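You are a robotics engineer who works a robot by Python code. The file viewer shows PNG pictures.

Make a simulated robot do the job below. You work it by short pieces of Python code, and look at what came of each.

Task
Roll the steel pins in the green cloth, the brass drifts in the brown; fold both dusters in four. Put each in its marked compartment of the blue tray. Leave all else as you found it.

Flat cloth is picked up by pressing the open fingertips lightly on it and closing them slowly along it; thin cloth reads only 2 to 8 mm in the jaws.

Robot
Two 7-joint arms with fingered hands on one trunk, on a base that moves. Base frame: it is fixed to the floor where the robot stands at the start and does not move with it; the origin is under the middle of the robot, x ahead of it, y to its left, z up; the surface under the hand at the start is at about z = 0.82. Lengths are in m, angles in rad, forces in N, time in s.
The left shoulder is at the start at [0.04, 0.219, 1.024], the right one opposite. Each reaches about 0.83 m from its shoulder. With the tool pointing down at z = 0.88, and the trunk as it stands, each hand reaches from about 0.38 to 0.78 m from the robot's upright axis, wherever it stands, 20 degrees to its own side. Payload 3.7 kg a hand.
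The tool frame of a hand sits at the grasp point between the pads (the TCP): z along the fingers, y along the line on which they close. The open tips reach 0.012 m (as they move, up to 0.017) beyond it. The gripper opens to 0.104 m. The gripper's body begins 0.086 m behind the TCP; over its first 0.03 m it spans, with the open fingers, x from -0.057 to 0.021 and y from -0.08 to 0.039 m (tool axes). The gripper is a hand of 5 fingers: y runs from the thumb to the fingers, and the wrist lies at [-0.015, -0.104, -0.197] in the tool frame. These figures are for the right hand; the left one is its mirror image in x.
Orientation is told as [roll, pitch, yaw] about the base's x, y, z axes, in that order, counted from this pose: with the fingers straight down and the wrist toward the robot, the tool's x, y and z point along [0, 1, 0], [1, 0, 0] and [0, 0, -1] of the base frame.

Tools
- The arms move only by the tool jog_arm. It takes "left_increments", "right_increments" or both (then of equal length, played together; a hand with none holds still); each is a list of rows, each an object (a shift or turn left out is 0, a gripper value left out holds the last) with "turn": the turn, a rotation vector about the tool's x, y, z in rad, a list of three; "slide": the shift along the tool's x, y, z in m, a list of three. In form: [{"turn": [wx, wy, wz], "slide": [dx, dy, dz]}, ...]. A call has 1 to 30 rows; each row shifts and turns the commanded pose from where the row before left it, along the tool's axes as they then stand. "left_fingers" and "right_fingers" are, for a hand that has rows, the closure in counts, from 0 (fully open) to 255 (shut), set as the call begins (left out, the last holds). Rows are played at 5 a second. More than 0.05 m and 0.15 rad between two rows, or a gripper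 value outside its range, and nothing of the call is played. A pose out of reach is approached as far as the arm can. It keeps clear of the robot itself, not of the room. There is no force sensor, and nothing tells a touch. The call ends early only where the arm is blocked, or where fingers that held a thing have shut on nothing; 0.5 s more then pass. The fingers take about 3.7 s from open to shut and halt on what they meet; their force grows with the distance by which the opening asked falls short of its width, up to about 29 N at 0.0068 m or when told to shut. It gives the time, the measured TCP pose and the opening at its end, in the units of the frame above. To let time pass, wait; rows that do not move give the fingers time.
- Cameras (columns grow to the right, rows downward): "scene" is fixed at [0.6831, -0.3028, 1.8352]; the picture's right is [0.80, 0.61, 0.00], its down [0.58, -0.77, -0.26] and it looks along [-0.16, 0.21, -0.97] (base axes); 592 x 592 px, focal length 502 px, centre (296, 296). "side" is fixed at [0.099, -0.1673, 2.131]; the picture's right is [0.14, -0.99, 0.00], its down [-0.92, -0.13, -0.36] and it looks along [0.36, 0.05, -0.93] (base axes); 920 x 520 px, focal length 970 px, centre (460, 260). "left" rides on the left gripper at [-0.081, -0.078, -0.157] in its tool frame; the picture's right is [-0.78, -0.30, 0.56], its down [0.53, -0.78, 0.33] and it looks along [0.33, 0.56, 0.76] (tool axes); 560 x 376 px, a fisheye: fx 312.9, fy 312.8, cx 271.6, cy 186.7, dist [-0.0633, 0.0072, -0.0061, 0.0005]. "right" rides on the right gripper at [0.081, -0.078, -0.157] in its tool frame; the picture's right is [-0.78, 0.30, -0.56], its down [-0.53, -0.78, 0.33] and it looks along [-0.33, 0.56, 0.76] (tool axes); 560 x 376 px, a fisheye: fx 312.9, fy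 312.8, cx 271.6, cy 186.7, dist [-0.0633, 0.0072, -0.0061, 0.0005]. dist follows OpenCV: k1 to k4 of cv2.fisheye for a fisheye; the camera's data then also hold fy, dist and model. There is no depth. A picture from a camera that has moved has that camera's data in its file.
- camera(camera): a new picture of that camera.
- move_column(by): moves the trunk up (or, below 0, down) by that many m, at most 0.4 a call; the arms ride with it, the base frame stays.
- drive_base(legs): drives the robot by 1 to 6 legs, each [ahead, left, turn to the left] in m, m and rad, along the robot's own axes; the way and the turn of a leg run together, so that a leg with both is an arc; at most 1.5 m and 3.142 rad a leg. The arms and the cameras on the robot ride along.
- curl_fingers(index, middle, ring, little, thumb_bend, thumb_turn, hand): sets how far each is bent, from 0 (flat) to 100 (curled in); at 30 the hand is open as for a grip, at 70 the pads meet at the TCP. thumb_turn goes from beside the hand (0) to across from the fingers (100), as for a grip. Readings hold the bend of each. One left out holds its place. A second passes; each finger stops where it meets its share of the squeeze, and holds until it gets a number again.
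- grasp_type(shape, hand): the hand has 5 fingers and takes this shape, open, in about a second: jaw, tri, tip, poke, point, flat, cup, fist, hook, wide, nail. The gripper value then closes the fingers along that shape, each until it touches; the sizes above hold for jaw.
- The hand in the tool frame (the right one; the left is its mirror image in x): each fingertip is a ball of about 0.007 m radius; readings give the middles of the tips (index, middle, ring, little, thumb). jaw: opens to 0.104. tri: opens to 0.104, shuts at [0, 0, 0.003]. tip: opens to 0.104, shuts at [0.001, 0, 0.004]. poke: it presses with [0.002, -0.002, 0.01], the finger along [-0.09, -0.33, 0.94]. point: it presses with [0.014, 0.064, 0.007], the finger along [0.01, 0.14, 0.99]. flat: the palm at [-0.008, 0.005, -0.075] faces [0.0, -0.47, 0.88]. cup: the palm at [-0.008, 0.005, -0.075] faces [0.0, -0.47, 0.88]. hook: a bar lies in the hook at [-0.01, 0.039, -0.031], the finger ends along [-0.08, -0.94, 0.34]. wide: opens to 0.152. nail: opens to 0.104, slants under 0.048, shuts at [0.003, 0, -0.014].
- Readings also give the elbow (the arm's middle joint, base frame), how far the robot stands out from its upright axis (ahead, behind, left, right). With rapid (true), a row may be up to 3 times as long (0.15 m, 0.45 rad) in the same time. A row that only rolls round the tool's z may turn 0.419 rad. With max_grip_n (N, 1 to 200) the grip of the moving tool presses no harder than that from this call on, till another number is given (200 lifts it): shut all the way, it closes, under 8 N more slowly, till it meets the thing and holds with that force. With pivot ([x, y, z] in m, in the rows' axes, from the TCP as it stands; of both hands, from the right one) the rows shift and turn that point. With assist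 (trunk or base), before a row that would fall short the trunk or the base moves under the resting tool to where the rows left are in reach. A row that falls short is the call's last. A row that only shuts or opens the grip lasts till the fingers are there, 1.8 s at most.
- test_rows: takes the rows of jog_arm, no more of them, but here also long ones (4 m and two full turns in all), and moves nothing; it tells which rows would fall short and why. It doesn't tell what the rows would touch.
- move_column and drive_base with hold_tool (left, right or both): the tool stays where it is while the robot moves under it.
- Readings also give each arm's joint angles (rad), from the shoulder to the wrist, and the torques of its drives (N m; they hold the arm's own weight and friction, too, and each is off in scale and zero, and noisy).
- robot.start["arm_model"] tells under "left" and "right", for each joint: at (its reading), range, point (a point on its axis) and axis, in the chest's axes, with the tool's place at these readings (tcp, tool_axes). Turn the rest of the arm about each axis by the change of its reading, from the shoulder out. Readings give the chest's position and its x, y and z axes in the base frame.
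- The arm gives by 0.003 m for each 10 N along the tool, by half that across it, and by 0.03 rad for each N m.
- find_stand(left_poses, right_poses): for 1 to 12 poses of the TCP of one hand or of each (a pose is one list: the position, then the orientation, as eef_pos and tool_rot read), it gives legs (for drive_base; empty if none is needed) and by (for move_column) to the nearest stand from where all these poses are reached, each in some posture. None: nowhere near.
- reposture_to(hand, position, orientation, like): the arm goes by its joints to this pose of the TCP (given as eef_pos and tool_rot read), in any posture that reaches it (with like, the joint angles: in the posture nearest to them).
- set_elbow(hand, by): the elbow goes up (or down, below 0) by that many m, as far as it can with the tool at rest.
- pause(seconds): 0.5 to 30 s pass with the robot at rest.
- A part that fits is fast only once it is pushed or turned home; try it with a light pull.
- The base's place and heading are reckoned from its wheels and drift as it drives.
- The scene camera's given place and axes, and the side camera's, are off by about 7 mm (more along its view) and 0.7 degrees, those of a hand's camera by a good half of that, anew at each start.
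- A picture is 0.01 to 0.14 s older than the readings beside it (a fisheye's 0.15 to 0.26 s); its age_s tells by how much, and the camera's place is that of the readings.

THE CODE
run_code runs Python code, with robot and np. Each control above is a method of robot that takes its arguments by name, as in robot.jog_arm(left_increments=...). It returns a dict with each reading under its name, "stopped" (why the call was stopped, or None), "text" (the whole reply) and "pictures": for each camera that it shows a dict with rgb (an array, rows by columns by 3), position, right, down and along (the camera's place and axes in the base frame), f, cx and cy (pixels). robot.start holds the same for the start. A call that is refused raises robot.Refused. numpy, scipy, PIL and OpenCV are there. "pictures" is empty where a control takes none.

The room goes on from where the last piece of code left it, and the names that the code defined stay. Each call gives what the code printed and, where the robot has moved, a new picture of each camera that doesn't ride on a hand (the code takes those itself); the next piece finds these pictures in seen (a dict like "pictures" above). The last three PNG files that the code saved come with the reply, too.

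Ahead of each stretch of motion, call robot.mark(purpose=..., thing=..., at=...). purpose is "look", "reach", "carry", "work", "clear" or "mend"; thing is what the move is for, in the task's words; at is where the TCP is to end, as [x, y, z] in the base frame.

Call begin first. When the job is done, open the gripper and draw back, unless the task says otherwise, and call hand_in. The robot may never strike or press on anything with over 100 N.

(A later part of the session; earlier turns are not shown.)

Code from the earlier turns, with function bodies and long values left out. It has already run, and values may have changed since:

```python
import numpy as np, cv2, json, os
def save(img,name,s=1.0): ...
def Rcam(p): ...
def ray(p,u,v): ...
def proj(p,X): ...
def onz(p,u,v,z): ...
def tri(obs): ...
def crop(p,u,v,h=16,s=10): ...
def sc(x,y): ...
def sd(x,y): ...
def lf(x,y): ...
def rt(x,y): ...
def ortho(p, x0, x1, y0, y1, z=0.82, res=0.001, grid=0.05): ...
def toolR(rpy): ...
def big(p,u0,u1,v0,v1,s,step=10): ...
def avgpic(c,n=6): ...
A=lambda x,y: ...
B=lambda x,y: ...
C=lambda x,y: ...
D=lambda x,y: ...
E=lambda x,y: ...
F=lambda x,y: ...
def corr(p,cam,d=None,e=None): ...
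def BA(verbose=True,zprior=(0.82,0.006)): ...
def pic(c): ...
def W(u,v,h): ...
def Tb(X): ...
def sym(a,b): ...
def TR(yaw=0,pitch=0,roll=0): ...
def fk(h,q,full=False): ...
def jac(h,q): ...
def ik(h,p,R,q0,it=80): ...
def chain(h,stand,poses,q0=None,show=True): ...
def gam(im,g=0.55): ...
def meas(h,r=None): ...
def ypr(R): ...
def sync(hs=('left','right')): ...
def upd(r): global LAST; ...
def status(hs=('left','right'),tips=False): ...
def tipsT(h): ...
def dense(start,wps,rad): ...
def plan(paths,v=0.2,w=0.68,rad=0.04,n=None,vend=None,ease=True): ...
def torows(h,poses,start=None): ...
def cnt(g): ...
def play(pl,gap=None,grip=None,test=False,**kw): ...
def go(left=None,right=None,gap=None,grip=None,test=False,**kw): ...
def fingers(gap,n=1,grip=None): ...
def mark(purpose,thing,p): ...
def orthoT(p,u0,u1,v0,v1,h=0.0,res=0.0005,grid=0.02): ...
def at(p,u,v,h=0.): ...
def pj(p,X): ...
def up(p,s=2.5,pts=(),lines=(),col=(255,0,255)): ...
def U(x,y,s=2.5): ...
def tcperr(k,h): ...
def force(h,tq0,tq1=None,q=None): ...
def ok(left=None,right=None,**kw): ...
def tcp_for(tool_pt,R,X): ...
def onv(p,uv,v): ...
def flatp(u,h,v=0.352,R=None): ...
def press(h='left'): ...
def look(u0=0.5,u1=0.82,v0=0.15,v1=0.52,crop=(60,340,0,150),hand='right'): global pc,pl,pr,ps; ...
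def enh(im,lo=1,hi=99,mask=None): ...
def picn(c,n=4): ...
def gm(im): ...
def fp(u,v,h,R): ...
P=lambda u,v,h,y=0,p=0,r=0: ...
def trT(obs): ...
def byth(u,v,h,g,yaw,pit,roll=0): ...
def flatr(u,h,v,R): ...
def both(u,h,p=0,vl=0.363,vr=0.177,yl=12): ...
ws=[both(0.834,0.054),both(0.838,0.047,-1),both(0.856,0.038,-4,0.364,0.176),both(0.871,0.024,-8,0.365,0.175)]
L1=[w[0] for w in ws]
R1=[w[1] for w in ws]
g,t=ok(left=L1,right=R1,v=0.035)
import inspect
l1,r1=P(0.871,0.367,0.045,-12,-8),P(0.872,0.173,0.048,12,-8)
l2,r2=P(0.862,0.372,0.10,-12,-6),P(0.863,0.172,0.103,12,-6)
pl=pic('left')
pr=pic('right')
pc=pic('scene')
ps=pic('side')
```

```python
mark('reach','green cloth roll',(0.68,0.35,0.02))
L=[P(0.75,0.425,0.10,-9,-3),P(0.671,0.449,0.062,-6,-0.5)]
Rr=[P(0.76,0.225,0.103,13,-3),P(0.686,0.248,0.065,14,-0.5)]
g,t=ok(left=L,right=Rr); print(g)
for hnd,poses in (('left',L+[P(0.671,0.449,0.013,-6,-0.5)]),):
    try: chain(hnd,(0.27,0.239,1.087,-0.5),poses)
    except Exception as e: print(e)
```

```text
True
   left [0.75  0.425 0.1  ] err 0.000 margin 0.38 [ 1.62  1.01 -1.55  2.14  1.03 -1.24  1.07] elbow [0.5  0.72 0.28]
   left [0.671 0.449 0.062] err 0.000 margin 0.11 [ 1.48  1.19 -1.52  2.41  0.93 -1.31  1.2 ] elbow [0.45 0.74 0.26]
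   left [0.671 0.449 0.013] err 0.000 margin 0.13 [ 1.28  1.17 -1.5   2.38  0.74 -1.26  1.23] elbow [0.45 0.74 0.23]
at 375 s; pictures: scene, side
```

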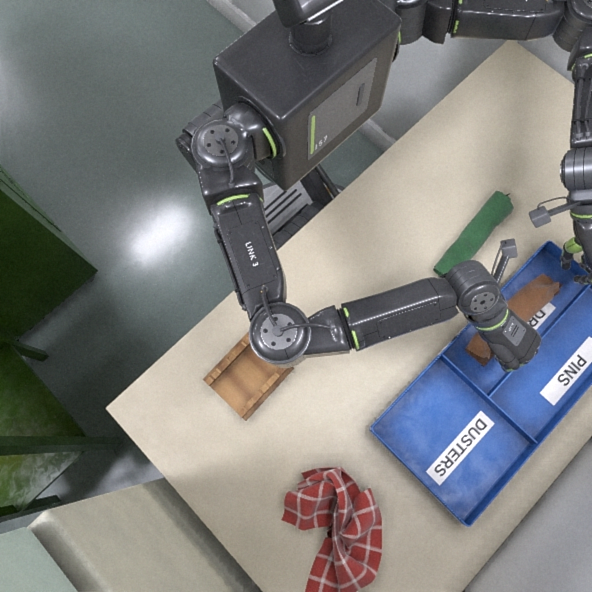

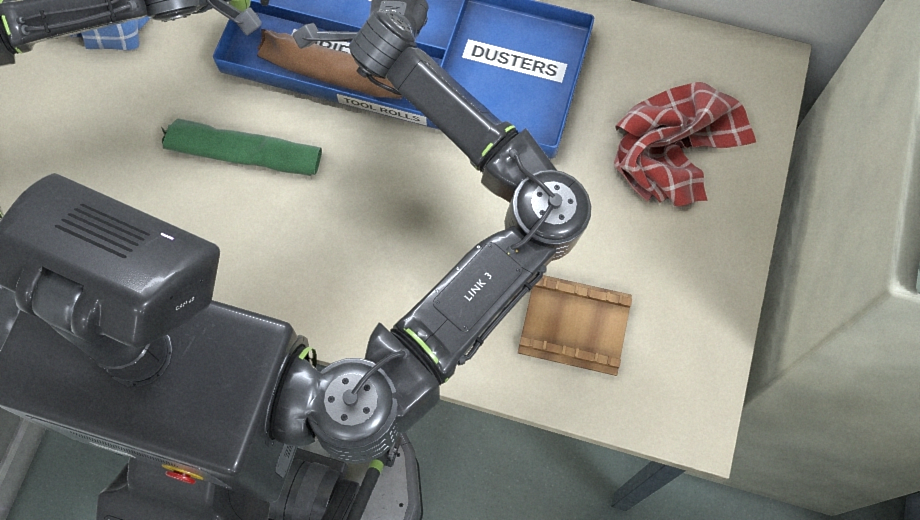

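```python
print(go(left=L,right=Rr,gap={'left':0.066,'right':0.066},v=0.16))
status(['left','right'],tips=True)
pl=pic('left'); pr=pic('right'); pc=pic('scene'); ps=pic('side')
save(np.hstack([gam(pl['rgb'],0.7),gam(pr['rgb'],0.7)]),'a.png',1.6)
save(np.hstack([orthoT(p,0.60,0.76,0.19,0.51,h=0.015,res=0.0004) for p in (pl,pr)]),'b.png')
```

```text
True
t 377.8 base [0.27  0.239] head -0.5 chest z 1.088
  left [0.6712 0.4488 0.0621] [-6.  -0.5 -0.1] meas-cmd mm [ 0.2 -0.2  0.1] gap 0.065 bend [44.0, 93.0, 95.0, 96.0, 45.0, 100.0] 
      elbow [0.45 0.74 0.28] q [1.656, 1.173, -1.702, 2.402, 0.937, -1.255, 1.246] tq [13.49, -1.77, 6.95, 2.59, -0.74, 0.53, -0.13]
      tips [[0.7109, 0.4452, 0.0579], [0.668, 0.4569, 0.1096], [0.6663, 0.4746, 0.1176], [0.667, 0.4868, 0.1242], [0.6305, 0.4535, 0.0591]]
  right [0.6862 0.247  0.0644] [14.1 -0.5 -0.1] meas-cmd mm [ 0.2 -1.  -0.6] gap 0.0658 bend [44.0, 93.0, 95.0, 96.0, 45.0, 100.0] 
      elbow [ 0.6  -0.09  0.24] q [1.491, 0.403, -1.515, 2.114, -2.272, 1.55, -1.696] tq [13.85, -0.17, 6.71, -0.07, -0.8, 0.0, 0.08]
      tips [[0.7257, 0.2565, 0.0605], [0.6845, 0.2384, 0.1114], [0.6846, 0.2206, 0.1202], [0.6871, 0.2103, 0.127], [0.6462, 0.2371, 0.0612]]
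at 378 s; pictures: scene, side, a.png, b.png
```

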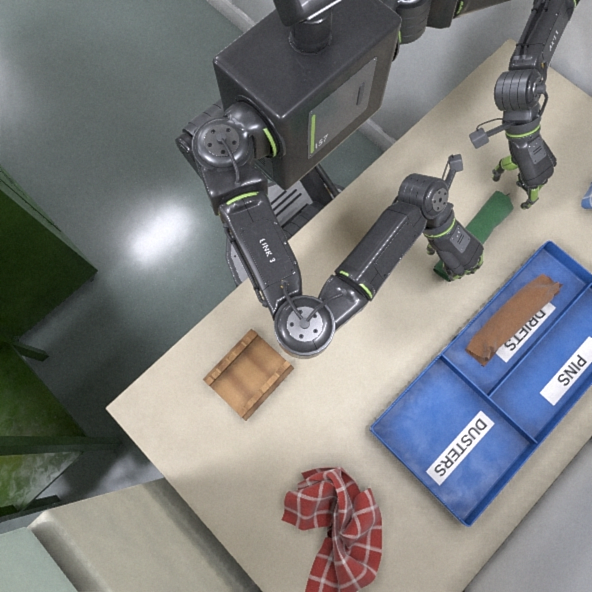

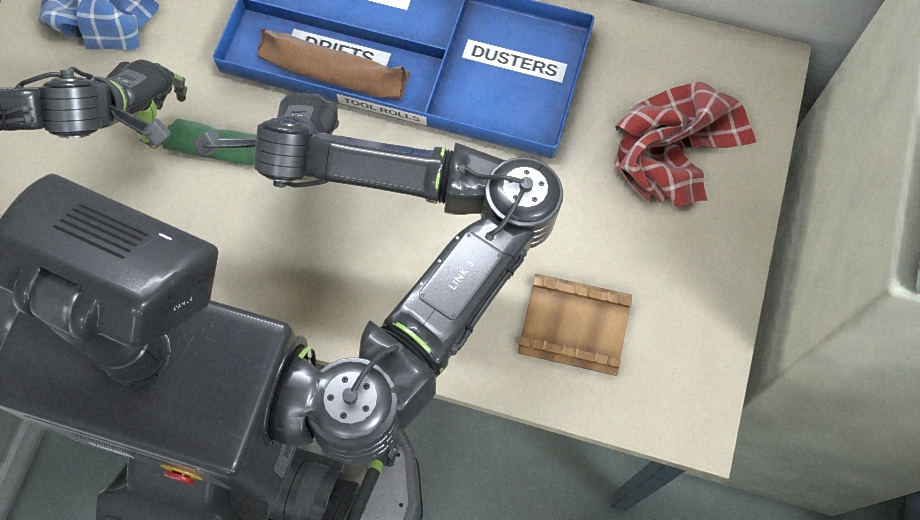

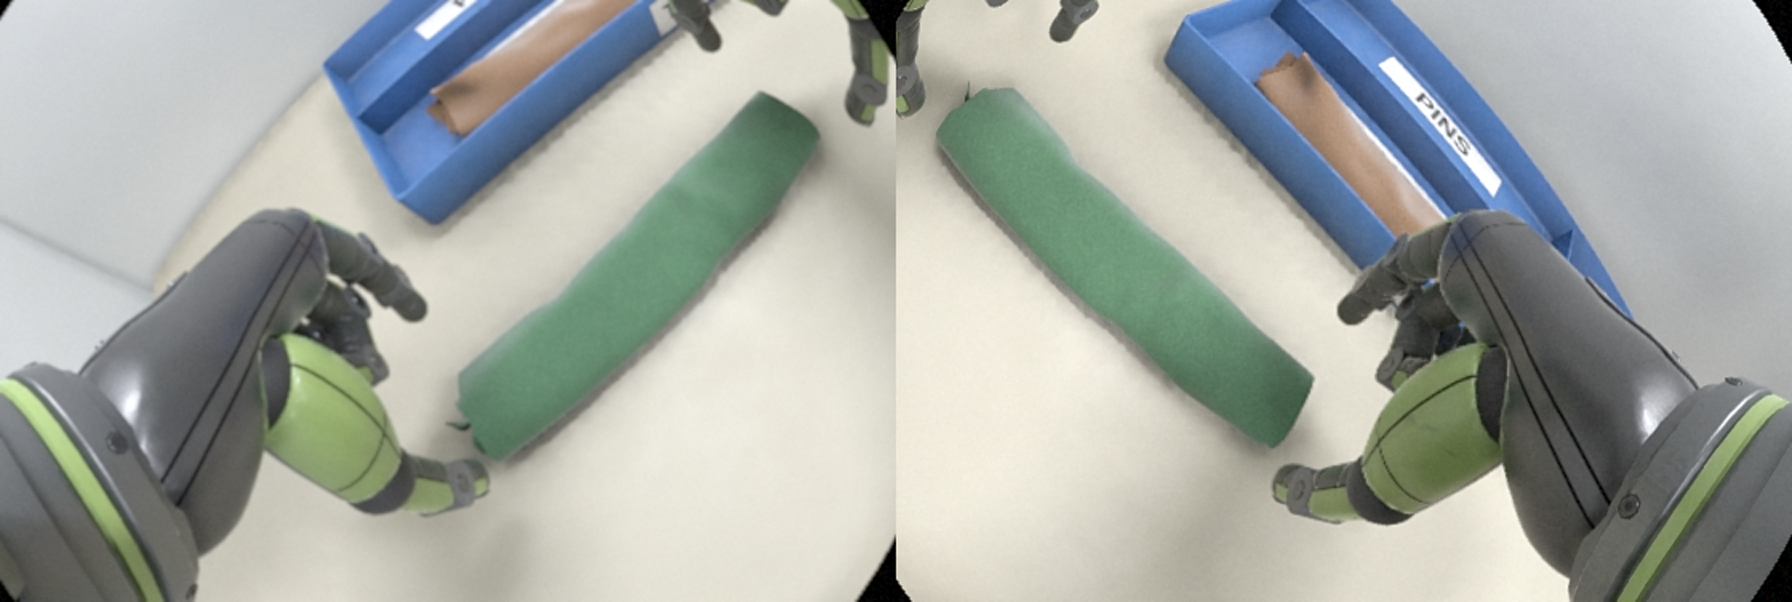

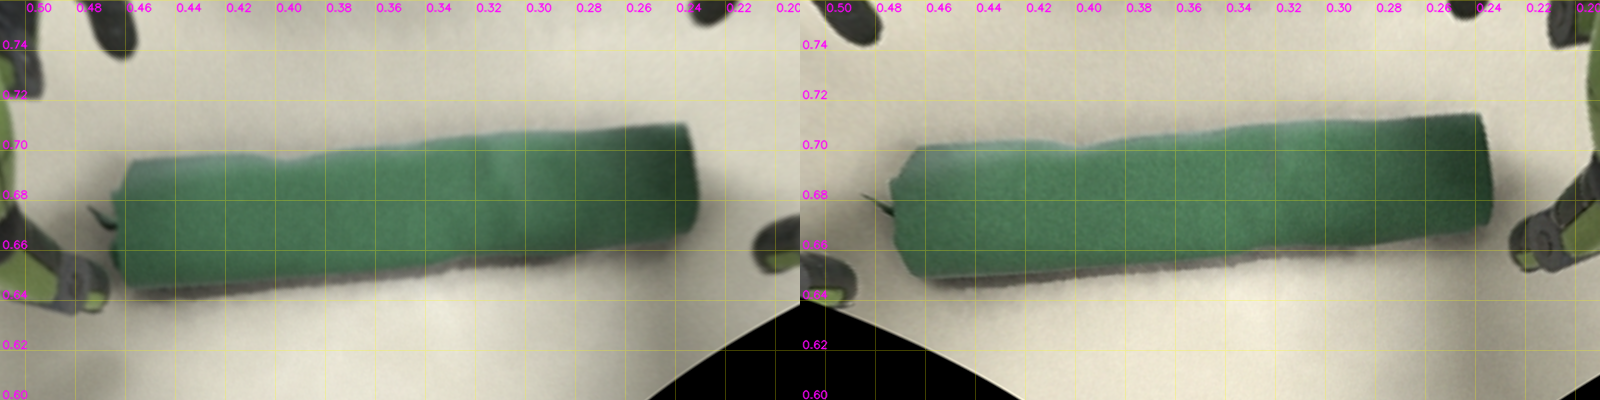

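```python
mark('reach','green cloth roll',(0.68,0.35,0.012))
l=P(0.672,0.446,0.0112,-5,-0.5); r=P(0.689,0.251,0.0142,12,-0.5)
print(go(left=[P(0.672,0.446,0.04,-5,-0.5),l],right=[P(0.689,0.251,0.043,12,-0.5),r],v=0.07,vend=0.02))
status(['left','right'],tips=True)
print(fingers({'left':0.002,'right':0.002},n=14,grip=7))
status(['left','right'],tips=True)
pl=pic('left'); pr=pic('right')
save(np.hstack([gam(pl['rgb'],0.7),gam(pr['rgb'],0.7)]),'a.png',1.6)
```

```text
True
t 379.2 base [0.27  0.239] head -0.5 chest z 1.086
  left [0.6718 0.4455 0.012 ] [-5.2 -0.4 -0.2] meas-cmd mm [-0.2 -0.5  0.8] gap 0.065 bend [44.0, 93.0, 95.0, 96.0, 45.0, 100.0] 
      elbow [0.46 0.74 0.26] q [1.567, 1.138, -1.808, 2.377, 0.752, -1.194, 1.347] tq [11.42, -1.55, 5.94, 3.33, -0.9, 0.44, -0.14]
      tips [[0.7117, 0.4424, 0.0077], [0.6686, 0.4536, 0.0594], [0.6668, 0.4713, 0.0674], [0.6673, 0.4835, 0.074], [0.6311, 0.4496, 0.0091]]
  right [0.6887 0.2502 0.0145] [12.2 -0.5 -0.2] meas-cmd mm [-0.3 -0.8  0.3] gap 0.066 bend [44.0, 93.0, 95.0, 96.0, 45.0, 100.0] 
      elbow [ 0.6  -0.08  0.22] q [1.41, 0.384, -1.6, 2.077, -2.4, 1.511, -1.641] tq [13.32, 0.36, 6.05, 0.28, -0.6, -0.03, 0.0]
      tips [[0.7286, 0.2584, 0.0106], [0.6868, 0.2417, 0.0615], [0.6863, 0.2239, 0.0703], [0.6884, 0.2135, 0.0771], [0.6485, 0.2416, 0.0113]]
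True
t 385.1 base [0.27  0.239] head -0.5 chest z 1.086
  left [0.6721 0.4449 0.0131] [-5.2 -0.4 -0.3] meas-cmd mm [ 0.1 -1.1  1.9] gap 0.0002 bend [68.0, 95.0, 97.0, 98.0, 68.0, 100.0] 
      elbow [0.46 0.74 0.26] q [1.569, 1.138, -1.806, 2.377, 0.754, -1.194, 1.346] tq [11.25, -0.46, 4.92, 3.21, -0.47, -0.04, -0.23]
      tips [[0.6778, 0.4429, 0.0076], [0.6683, 0.4536, 0.0632], [0.6675, 0.4709, 0.0705], [0.6672, 0.4812, 0.0779], [0.6615, 0.4464, 0.0105]]
  right [0.6895 0.2501 0.0157] [12.2 -0.5 -0.2] meas-cmd mm [ 0.5 -0.9  1.5] gap 0.0002 bend [67.0, 94.0, 96.0, 97.0, 68.0, 100.0] 
      elbow [ 0.6  -0.08  0.22] q [1.412, 0.382, -1.599, 2.075, -2.396, 1.511, -1.642] tq [12.25, 0.22, 5.2, 0.51, -0.24, 0.06, -0.03]
      tips [[0.6969, 0.252, 0.0107], [0.6869, 0.2399, 0.0644], [0.6879, 0.2246, 0.0722], [0.6887, 0.2131, 0.0787], [0.678, 0.2475, 0.0126]]
at 385 s; pictures: scene, side, a.png
```

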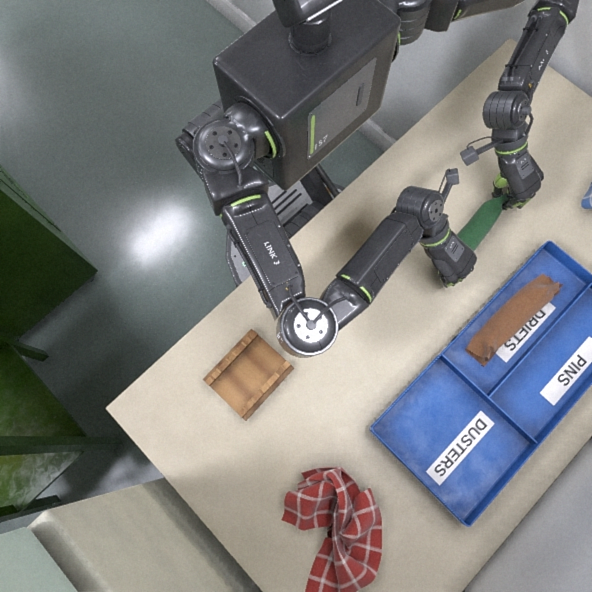

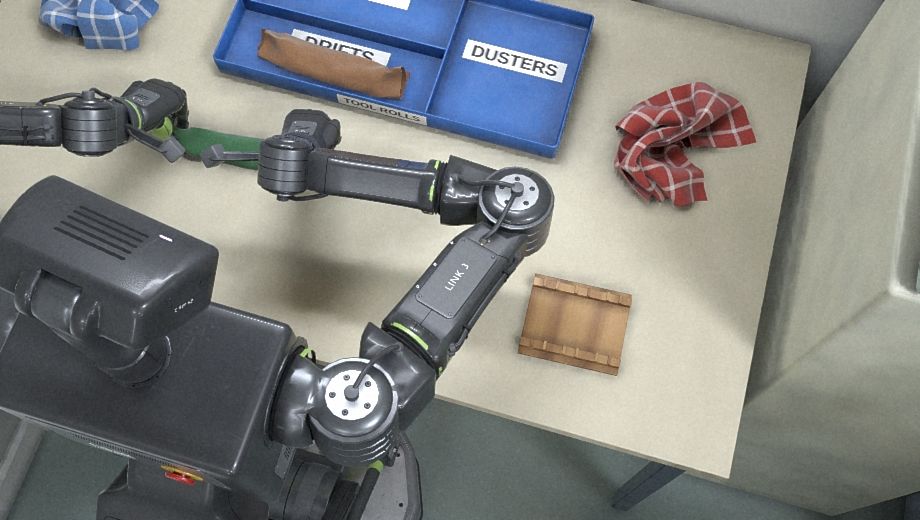

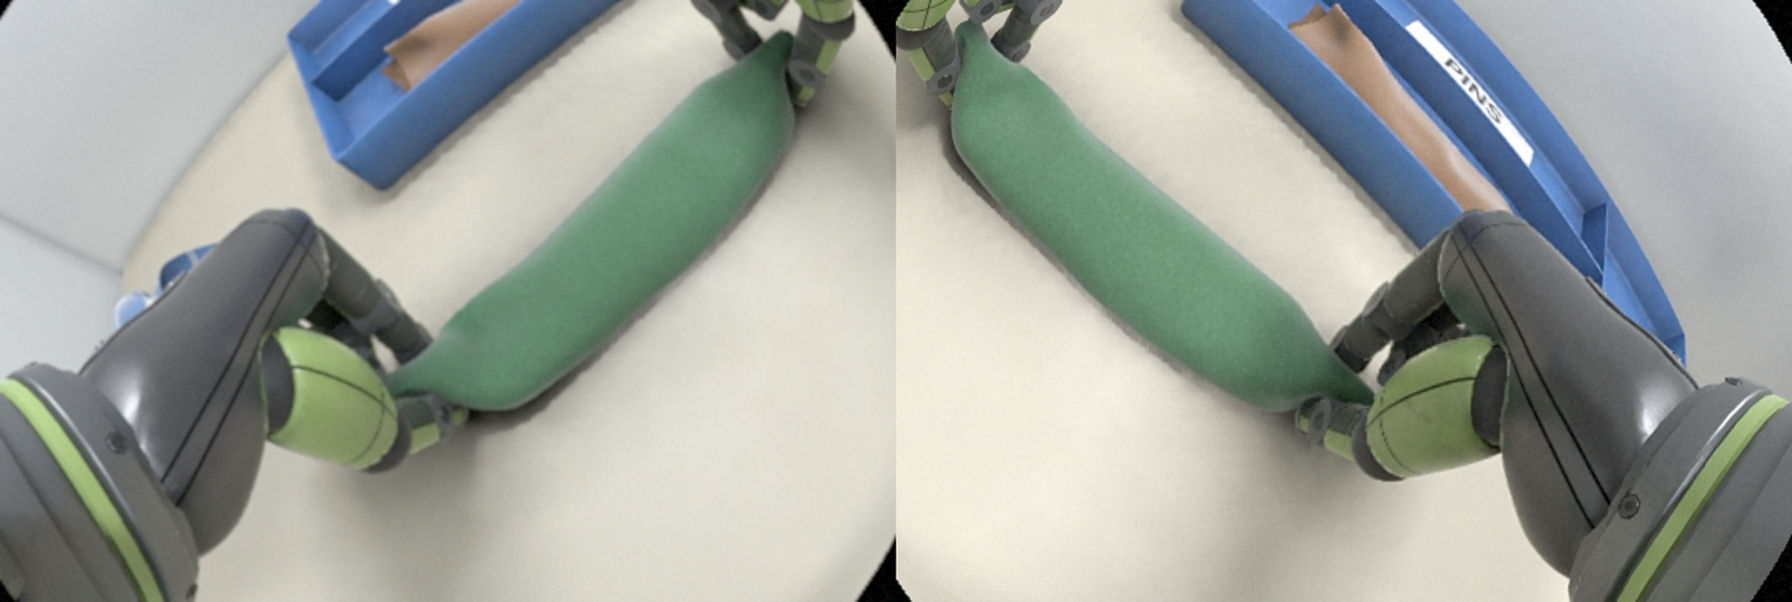

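```python
mark('carry','green cloth roll',(0.98,0.267,0.02))
print(fingers({'left':0.0,'right':0.0},n=2,grip=18))
status(['left','right'],tips=True)
print(go(left=[P(0.672,0.4445,0.03,-5,-0.5),P(0.674,0.443,0.055,-6,-1)],right=[P(0.689,0.2525,0.033,12,-0.5),P(0.690,0.254,0.058,12,-1)],v=0.035))
status(['left','right'],tips=True)
pl=pic('left'); pr=pic('right')
save(np.hstack([gam(pl['rgb'],0.7),gam(pr['rgb'],0.7)]),'a.png',1.6)
```

```text
True
t 386.4 base [0.27  0.239] head -0.5 chest z 1.086
  left [0.6721 0.445  0.013 ] [-5.2 -0.5 -0.3] meas-cmd mm [ 0.1 -1.   1.8] gap 0.0 bend [67.0, 99.0, 100.0, 100.0, 69.0, 100.0] 
      elbow [0.46 0.74 0.26] q [1.569, 1.138, -1.806, 2.377, 0.752, -1.194, 1.347] tq [11.29, -0.57, 4.64, 3.33, -0.57, 0.06, -0.23]
      tips [[0.678, 0.4425, 0.0076], [0.6688, 0.453, 0.0701], [0.6679, 0.4711, 0.0748], [0.6674, 0.4822, 0.0821], [0.6623, 0.4452, 0.01]]
  right [0.6889 0.2507 0.0153] [12.2 -0.4 -0.1] meas-cmd mm [-0.1 -0.3  1.1] gap 0.0 bend [69.0, 99.0, 100.0, 100.0, 69.0, 100.0] 
      elbow [ 0.6  -0.08  0.22] q [1.41, 0.382, -1.599, 2.075, -2.396, 1.511, -1.642] tq [12.77, 0.8, 5.19, 0.17, -0.5, 0.45, -0.07]
      tips [[0.6933, 0.2541, 0.0113], [0.6873, 0.2422, 0.0713], [0.6882, 0.2252, 0.078], [0.6893, 0.2142, 0.0846], [0.6803, 0.2443, 0.0126]]
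True
t 388.3 base [0.27  0.239] head -0.5 chest z 1.095
  left [0.6737 0.4433 0.0557] [-6.  -1.  -0.3] meas-cmd mm [-0.3  0.3  0.7] gap 0.0 bend [68.0, 100.0, 100.0, 100.0, 69.0, 100.0] 
      elbow [0.46 0.74 0.28] q [1.627, 1.15, -1.731, 2.396, 0.871, -1.237, 1.286] tq [13.08, -1.04, 6.83, 2.56, -1.03, 0.35, -0.06]
      tips [[0.6795, 0.4407, 0.0503], [0.6705, 0.4521, 0.1144], [0.6701, 0.4691, 0.1214], [0.6706, 0.4803, 0.1255], [0.6652, 0.4436, 0.0529]]
  right [0.69   0.2528 0.0584] [12.1 -0.6 -0. ] meas-cmd mm [-0.  -1.2  0.4] gap 0.0 bend [69.0, 100.0, 100.0, 100.0, 69.0, 100.0] 
      elbow [ 0.61 -0.08  0.25] q [1.471, 0.375, -1.543, 2.086, -2.313, 1.553, -1.656] tq [15.47, -0.16, 7.53, -0.15, -0.83, 0.08, -0.01]
      tips [[0.6941, 0.2544, 0.0542], [0.6885, 0.2454, 0.1161], [0.69, 0.2263, 0.1235], [0.6914, 0.2157, 0.1283], [0.6818, 0.2459, 0.0544]]
at 388 s; pictures: scene, side, a.png
```

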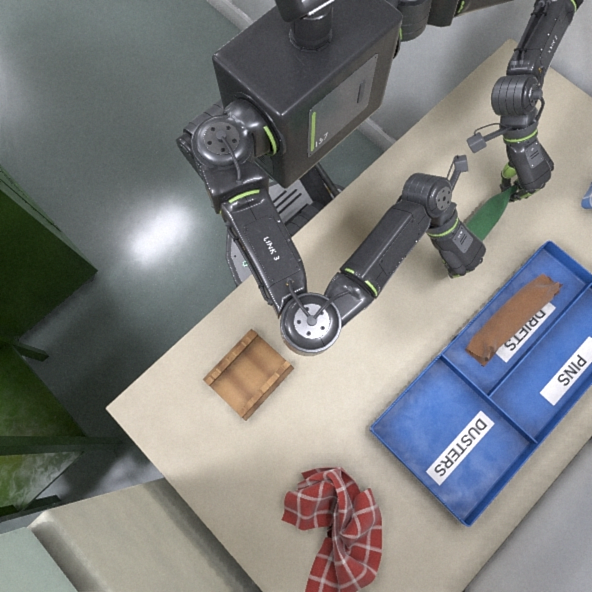

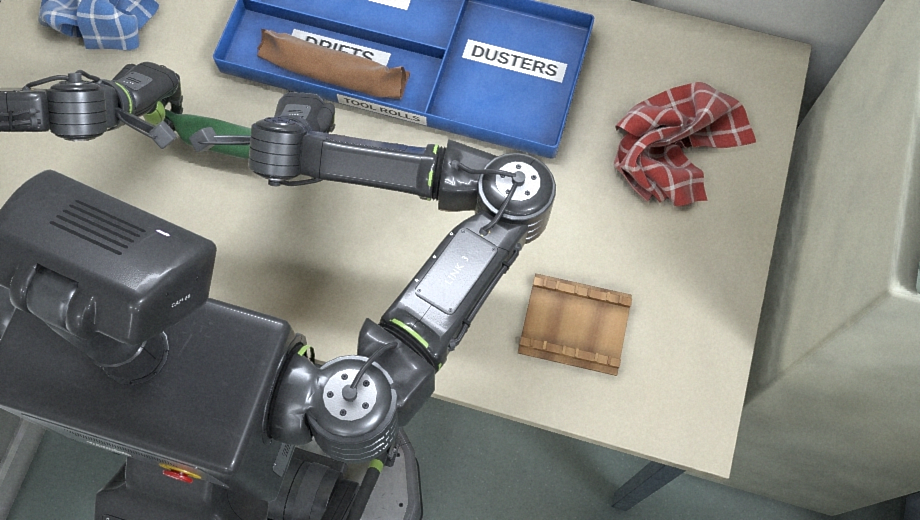

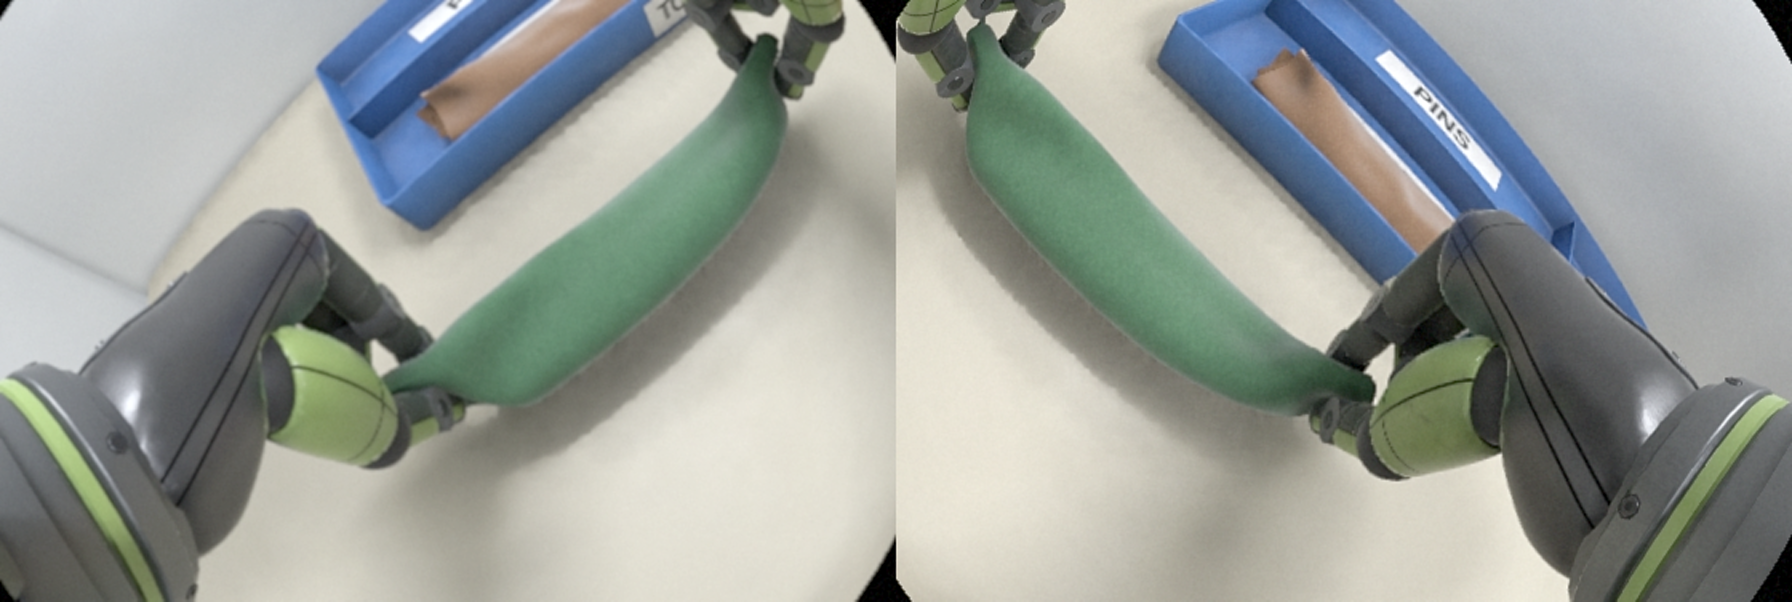

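```python
L=[P(0.70,0.436,0.108,-7,-2),P(0.80,0.405,0.118,-9,-4),P(0.93,0.368,0.118,-10,-7),P(0.992,0.362,0.108,-11,-8)]
Rr=[P(0.714,0.247,0.111,12,-2),P(0.809,0.2155,0.121,12,-4),P(0.933,0.178,0.121,11,-7),P(0.993,0.172,0.111,11,-8)]
g,t=ok(left=L,right=Rr,v=0.11); print(g)
if g:
    print(go(left=L,right=Rr,v=0.11))
    status(['left','right'],tips=True)
    pl=pic('left'); pr=pic('right')
    save(np.hstack([gam(pl['rgb'],0.7),gam(pr['rgb'],0.7)]),'a.png',1.6)
```

```text
True
True
t 393.0 base [0.27  0.239] head -0.5 chest z 1.094
  left [0.9918 0.3622 0.1094] [-10.9  -8.1   0. ] meas-cmd mm [-0.2  0.2  1.4] gap 0.0 bend [68.0, 100.0, 100.0, 100.0, 69.0, 100.0] 
      elbow [0.61 0.55 0.29] q [1.62, 0.368, -1.606, 0.979, 1.225, -0.878, 0.565] tq [28.11, -0.07, 7.36, 2.39, -0.82, 1.03, -0.08]
      tips [[0.998, 0.359, 0.1048], [0.9822, 0.3722, 0.1672], [0.9823, 0.3893, 0.1739], [0.9833, 0.4005, 0.178], [0.9838, 0.3631, 0.1055]]
  right [0.9927 0.1715 0.1108] [11.  -7.8  0. ] meas-cmd mm [-0.3 -0.5 -0.2] gap 0.0 bend [69.0, 100.0, 100.0, 100.0, 69.0, 100.0] 
      elbow [ 0.62 -0.03  0.27] q [1.548, 0.218, -1.428, 0.88, -2.066, 0.969, -2.578] tq [21.64, 1.4, 6.01, 0.36, -0.68, -0.73, 0.03]
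      tips [[0.9973, 0.1731, 0.1072], [0.984, 0.1628, 0.1676], [0.9842, 0.1435, 0.1747], [0.9848, 0.1327, 0.1794], [0.9849, 0.1649, 0.1056]]
at 393 s; pictures: scene, side, a.png
```

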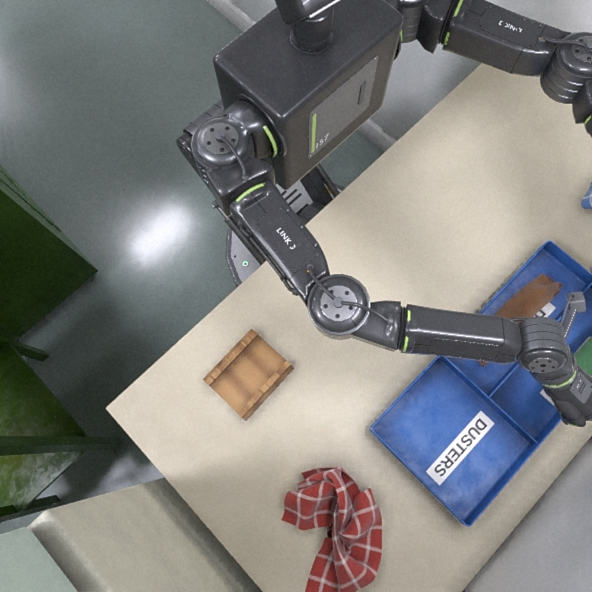

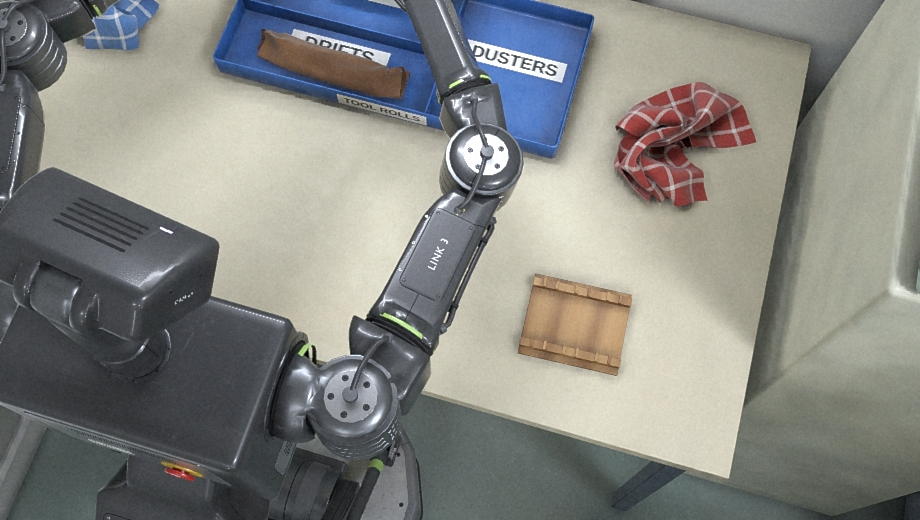

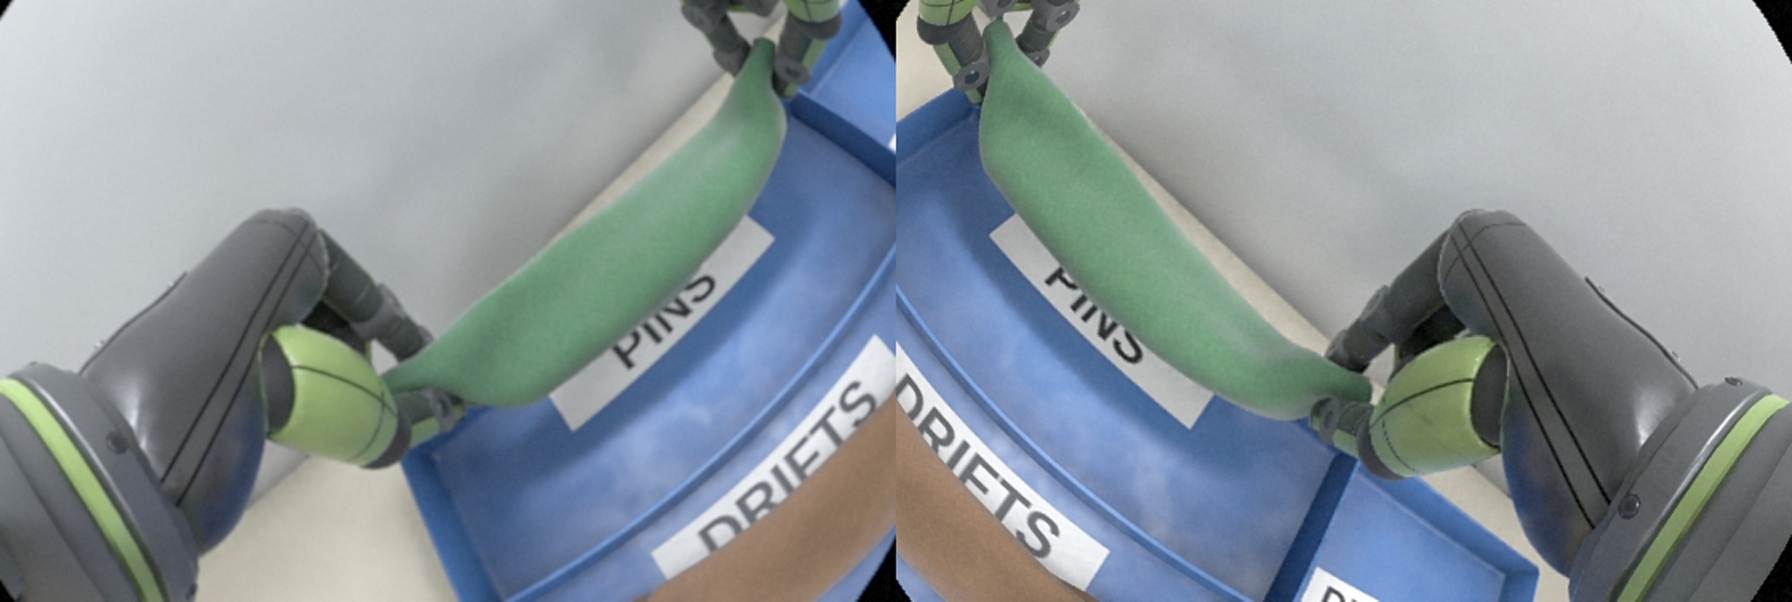

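```python
L=[P(0.992,0.362,0.055,-11,-7),P(0.982,0.363,0.032,-11,-5),P(0.977,0.364,0.020,-11,-4)]
Rr=[P(0.993,0.172,0.058,11,-7),P(0.983,0.171,0.035,11,-5),P(0.978,0.170,0.023,11,-4)]
g,t=ok(left=L,right=Rr,v=0.06); print(g)
if g:
    print(go(left=L,right=Rr,v=0.06,vend=0.02))
    status(['left','right'],tips=True)
    pl=pic('left'); pr=pic('right')
    save(np.hstack([gam(pl['rgb'],0.7),gam(pr['rgb'],0.7)]),'a.png',1.6)
```

```text
True
True
t 395.1 base [0.27  0.239] head -0.5 chest z 1.089
  left [0.9775 0.3636 0.0227] [-10.9  -4.2  -0.1] meas-cmd mm [ 0.5 -0.4  2.7] gap 0.0 bend [68.0, 100.0, 100.0, 100.0, 69.0, 100.0] 
      elbow [0.61 0.55 0.25] q [1.517, 0.361, -1.674, 0.969, 1.211, -0.803, 0.6] tq [27.14, -1.04, 6.07, 2.04, -0.57, 0.72, -0.22]
      tips [[0.9834, 0.3605, 0.0177], [0.9719, 0.373, 0.0811], [0.9725, 0.39, 0.088], [0.9737, 0.4012, 0.0921], [0.9693, 0.3645, 0.0194]]
  right [0.9777 0.1687 0.024 ] [11.  -4.1  0. ] meas-cmd mm [-0.3 -1.3  1. ] gap 0.0 bend [69.0, 100.0, 100.0, 100.0, 69.0, 100.0] 
      elbow [ 0.62 -0.03  0.23] q [1.435, 0.222, -1.477, 0.883, -2.098, 0.908, -2.541] tq [19.55, 0.83, 5.43, 0.22, -0.36, -0.49, -0.05]
      tips [[0.9821, 0.1702, 0.0201], [0.9727, 0.1607, 0.0814], [0.9733, 0.1414, 0.0887], [0.9742, 0.1307, 0.0934], [0.9696, 0.162, 0.0194]]
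at 395 s; pictures: scene, side, a.png
```

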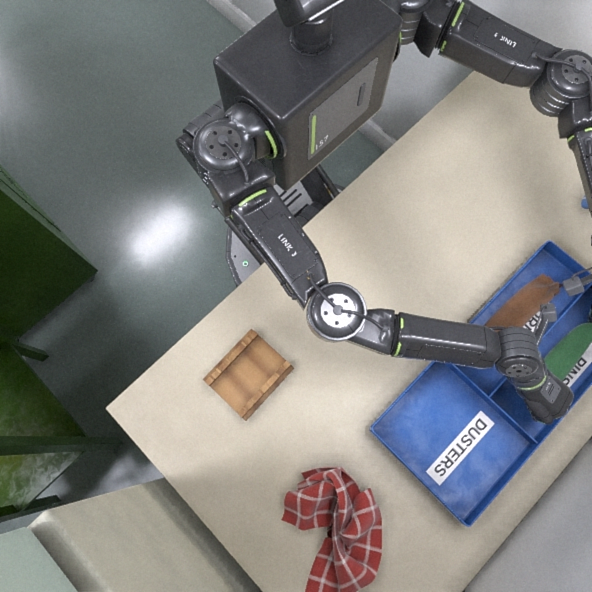

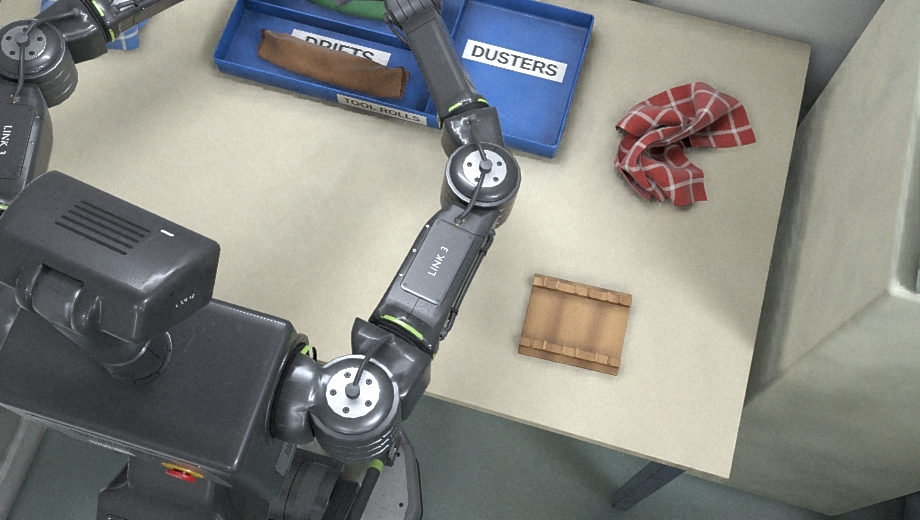

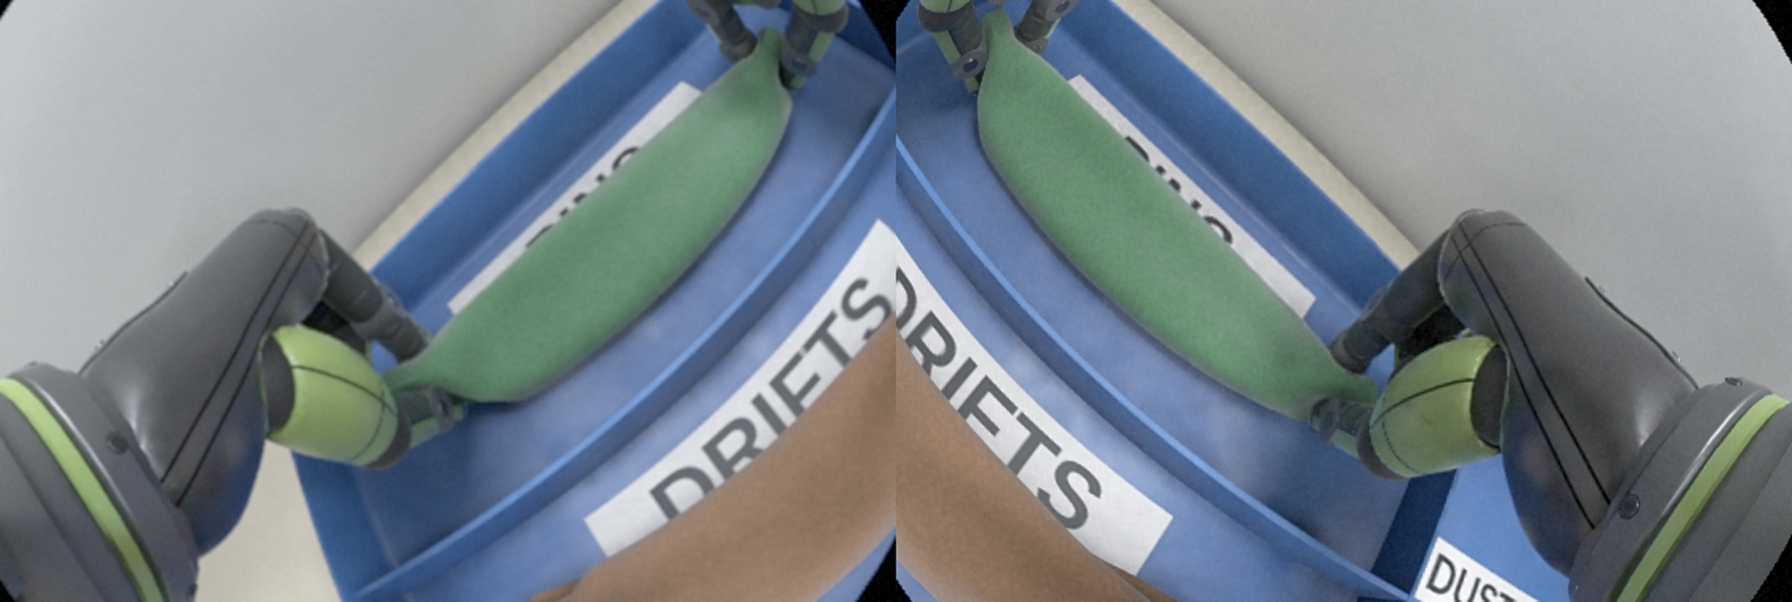

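```python
mark('clear','green cloth roll',(0.95,0.267,0.12))
print(fingers({'left':0.04,'right':0.04},n=6))
L=[P(0.977,0.366,0.06,-11,-4),P(0.955,0.372,0.12,-11,-4)]
Rr=[P(0.978,0.168,0.063,11,-4),P(0.956,0.162,0.123,11,-4)]
print(go(left=L,right=Rr,v=0.09))
status(['left','right'])
pl=pic('left'); pr=pic('right'); pc=pic('scene'); ps=pic('side')
save(np.hstack([gam(pl['rgb'],0.8),gam(pr['rgb'],0.8)]),'a.png',1.6)
save(np.hstack([orthoT(p,0.68,1.08,-0.46,-0.10,h=0.01,res=0.0005) for p in (ps,pc)]),'b.png')
```

```text
True
True
t 399.6 base [0.27  0.239] head -0.5 chest z 1.093
  left [0.9542 0.3705 0.1204] [-11.   -4.1   0. ] meas-cmd mm [-0.8 -1.5  0.4] gap 0.0406 bend [54.0, 93.0, 95.0, 96.0, 53.0, 100.0] 
      elbow [0.6  0.58 0.3 ] q [1.669, 0.459, -1.62, 1.152, 1.258, -0.984, 0.621] tq [24.49, -0.5, 7.04, 2.24, -0.69, 1.0, -0.02]
  right [0.9553 0.1614 0.1233] [11.1 -4.1 -0.1] meas-cmd mm [-0.7 -0.6  0.3] gap 0.0403 bend [54.0, 93.0, 95.0, 96.0, 55.0, 100.0] 
      elbow [ 0.61 -0.06  0.28] q [1.569, 0.314, -1.41, 1.077, -2.053, 1.107, -2.513] tq [19.47, 0.02, 6.07, 0.07, -0.43, -0.67, 0.0]
at 400 s; pictures: scene, side, a.png, b.png
```

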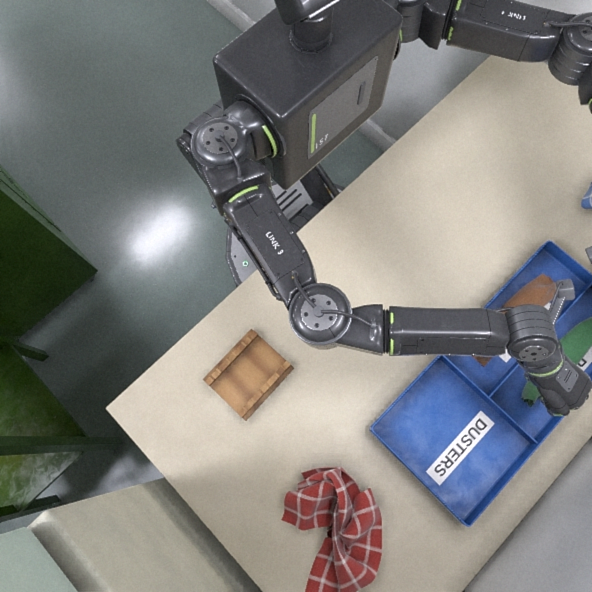

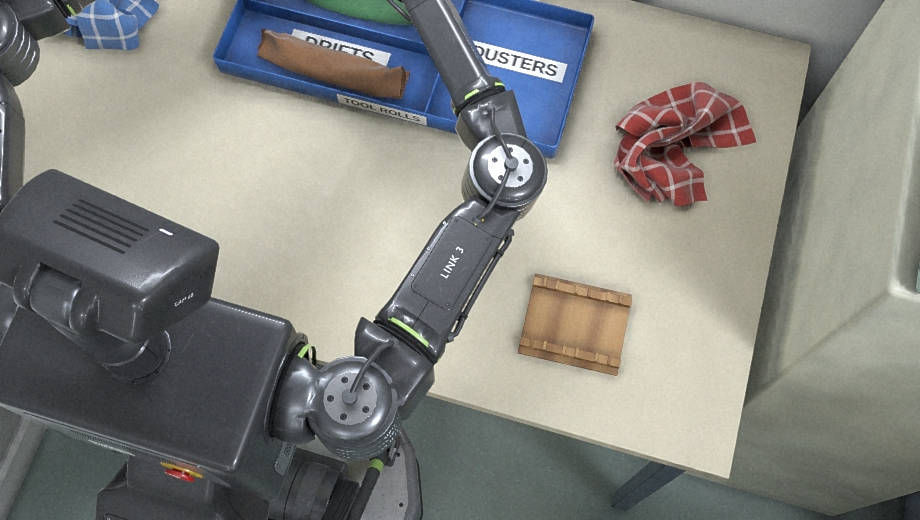

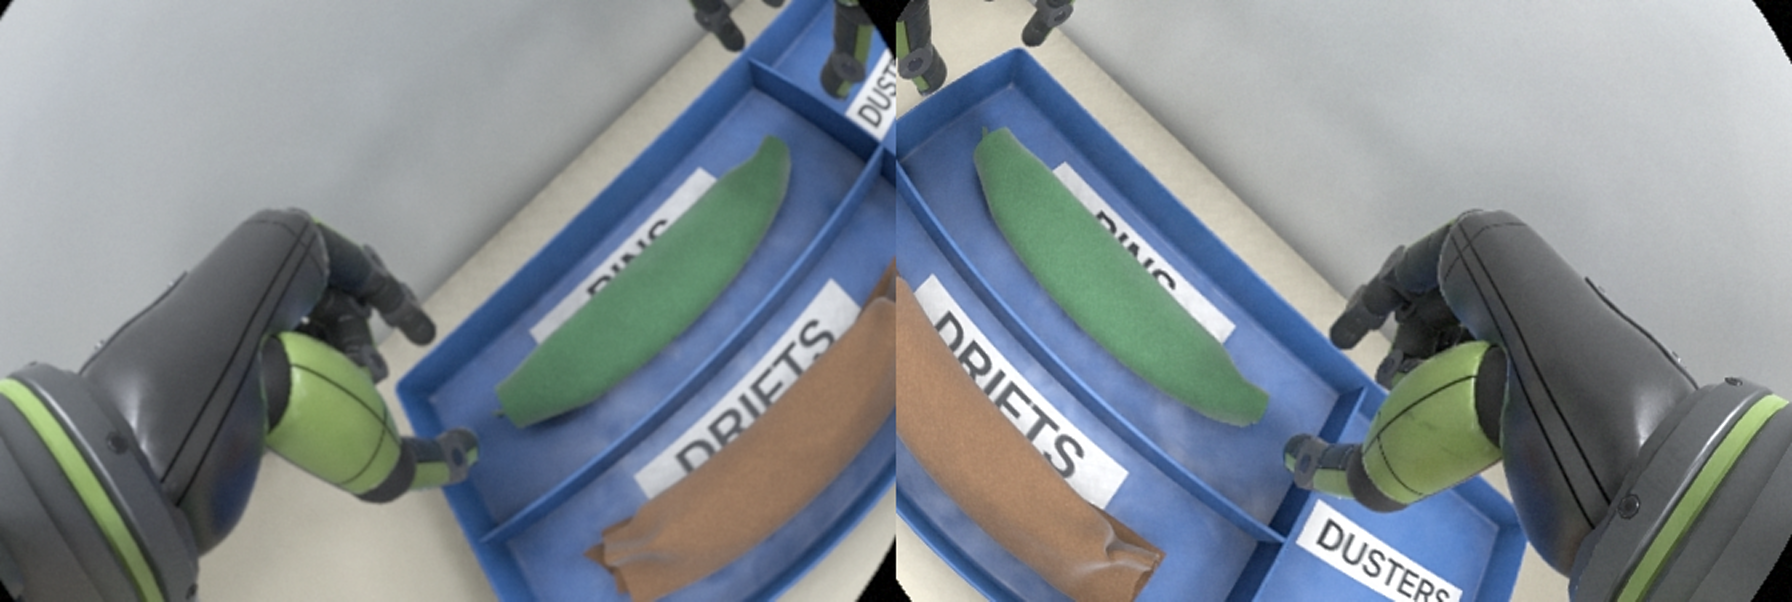

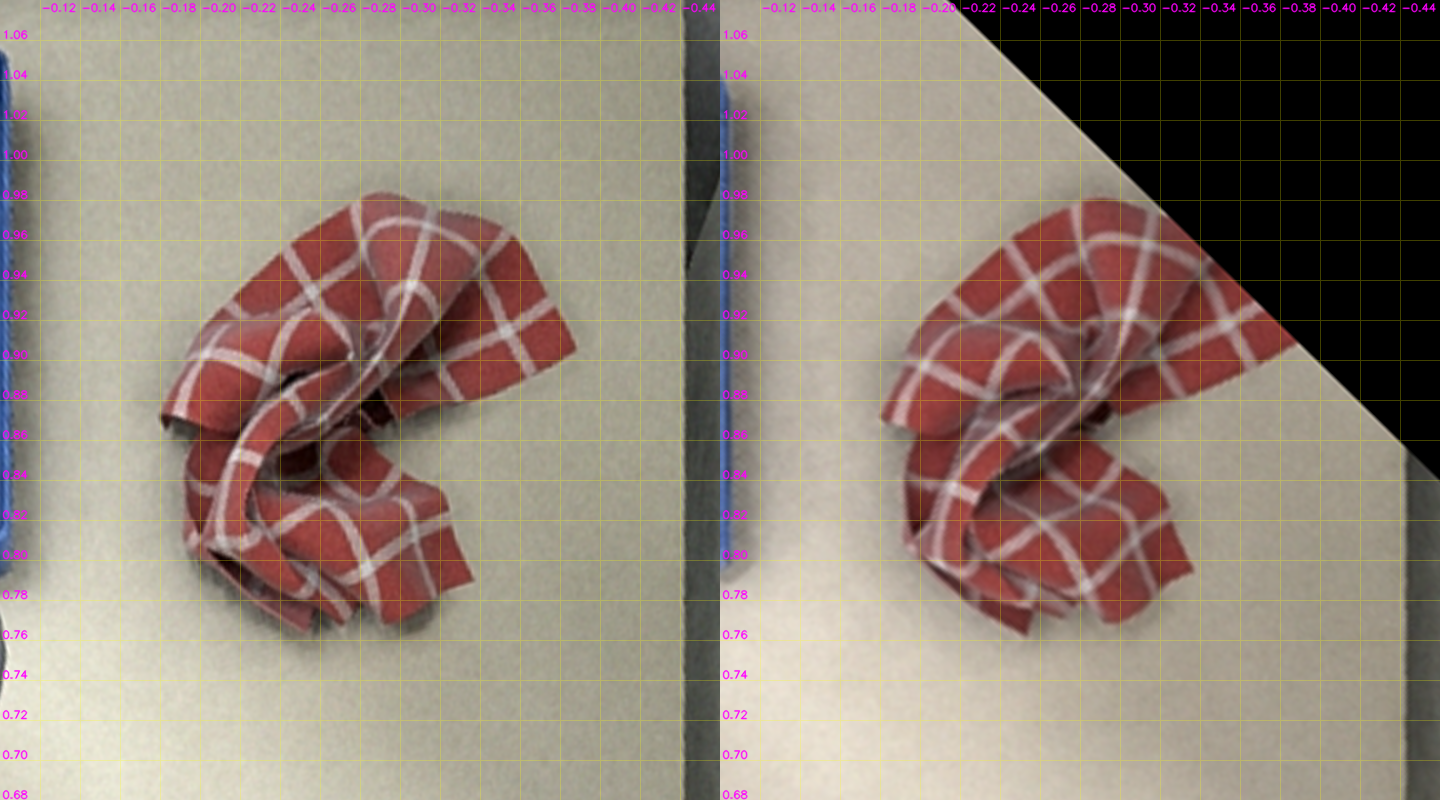

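```python
st=robot.start['pictures']
print(st.keys())
names=[k for k,v in globals().items() if isinstance(v,dict) and 'rgb' in v and 'position' in v]
print(names)
ims=[orthoT(st['side'],0.66,1.08,0.46,0.84,h=0.01,res=0.0006),orthoT(st['scene'],0.66,1.08,0.46,0.84,h=0.01,res=0.0006)]
save(np.hstack(ims),'a.png')
for k in names:
    p=globals()[k]
    print(k,np.round(Tb(p['position']),2), p['rgb'].shape)
```

```text
dict_keys(['scene', 'right', 'left', 'side'])
['p', 'pr1', 'pl1', 'pl2', 'pr2', 'pl', 'pr', 'ps', 'pc', 'pc0', 'ps0']
p [ 0.72 -0.21  1.01] (592, 592, 3)
pr1 [ 0.43 -0.25  0.36] (376, 560, 3)
pl1 [ 0.62 -0.01  0.38] (376, 560, 3)
pl2 [ 0.47 -0.07  0.23] (376, 560, 3)
pr2 [ 0.33 -0.29  0.31] (376, 560, 3)
pl [0.85 0.31 0.27] (376, 560, 3)
pr [0.85 0.22 0.28] (376, 560, 3)
ps [ 0.12 -0.15  1.31] (520, 920, 3)
pc [ 0.72 -0.21  1.01] (592, 592, 3)
pc0 [ 0.72 -0.21  1.01] (592, 592, 3)
ps0 [ 0.12 -0.15  1.31] (520, 920, 3)
at 400 s; pictures: a.png
```

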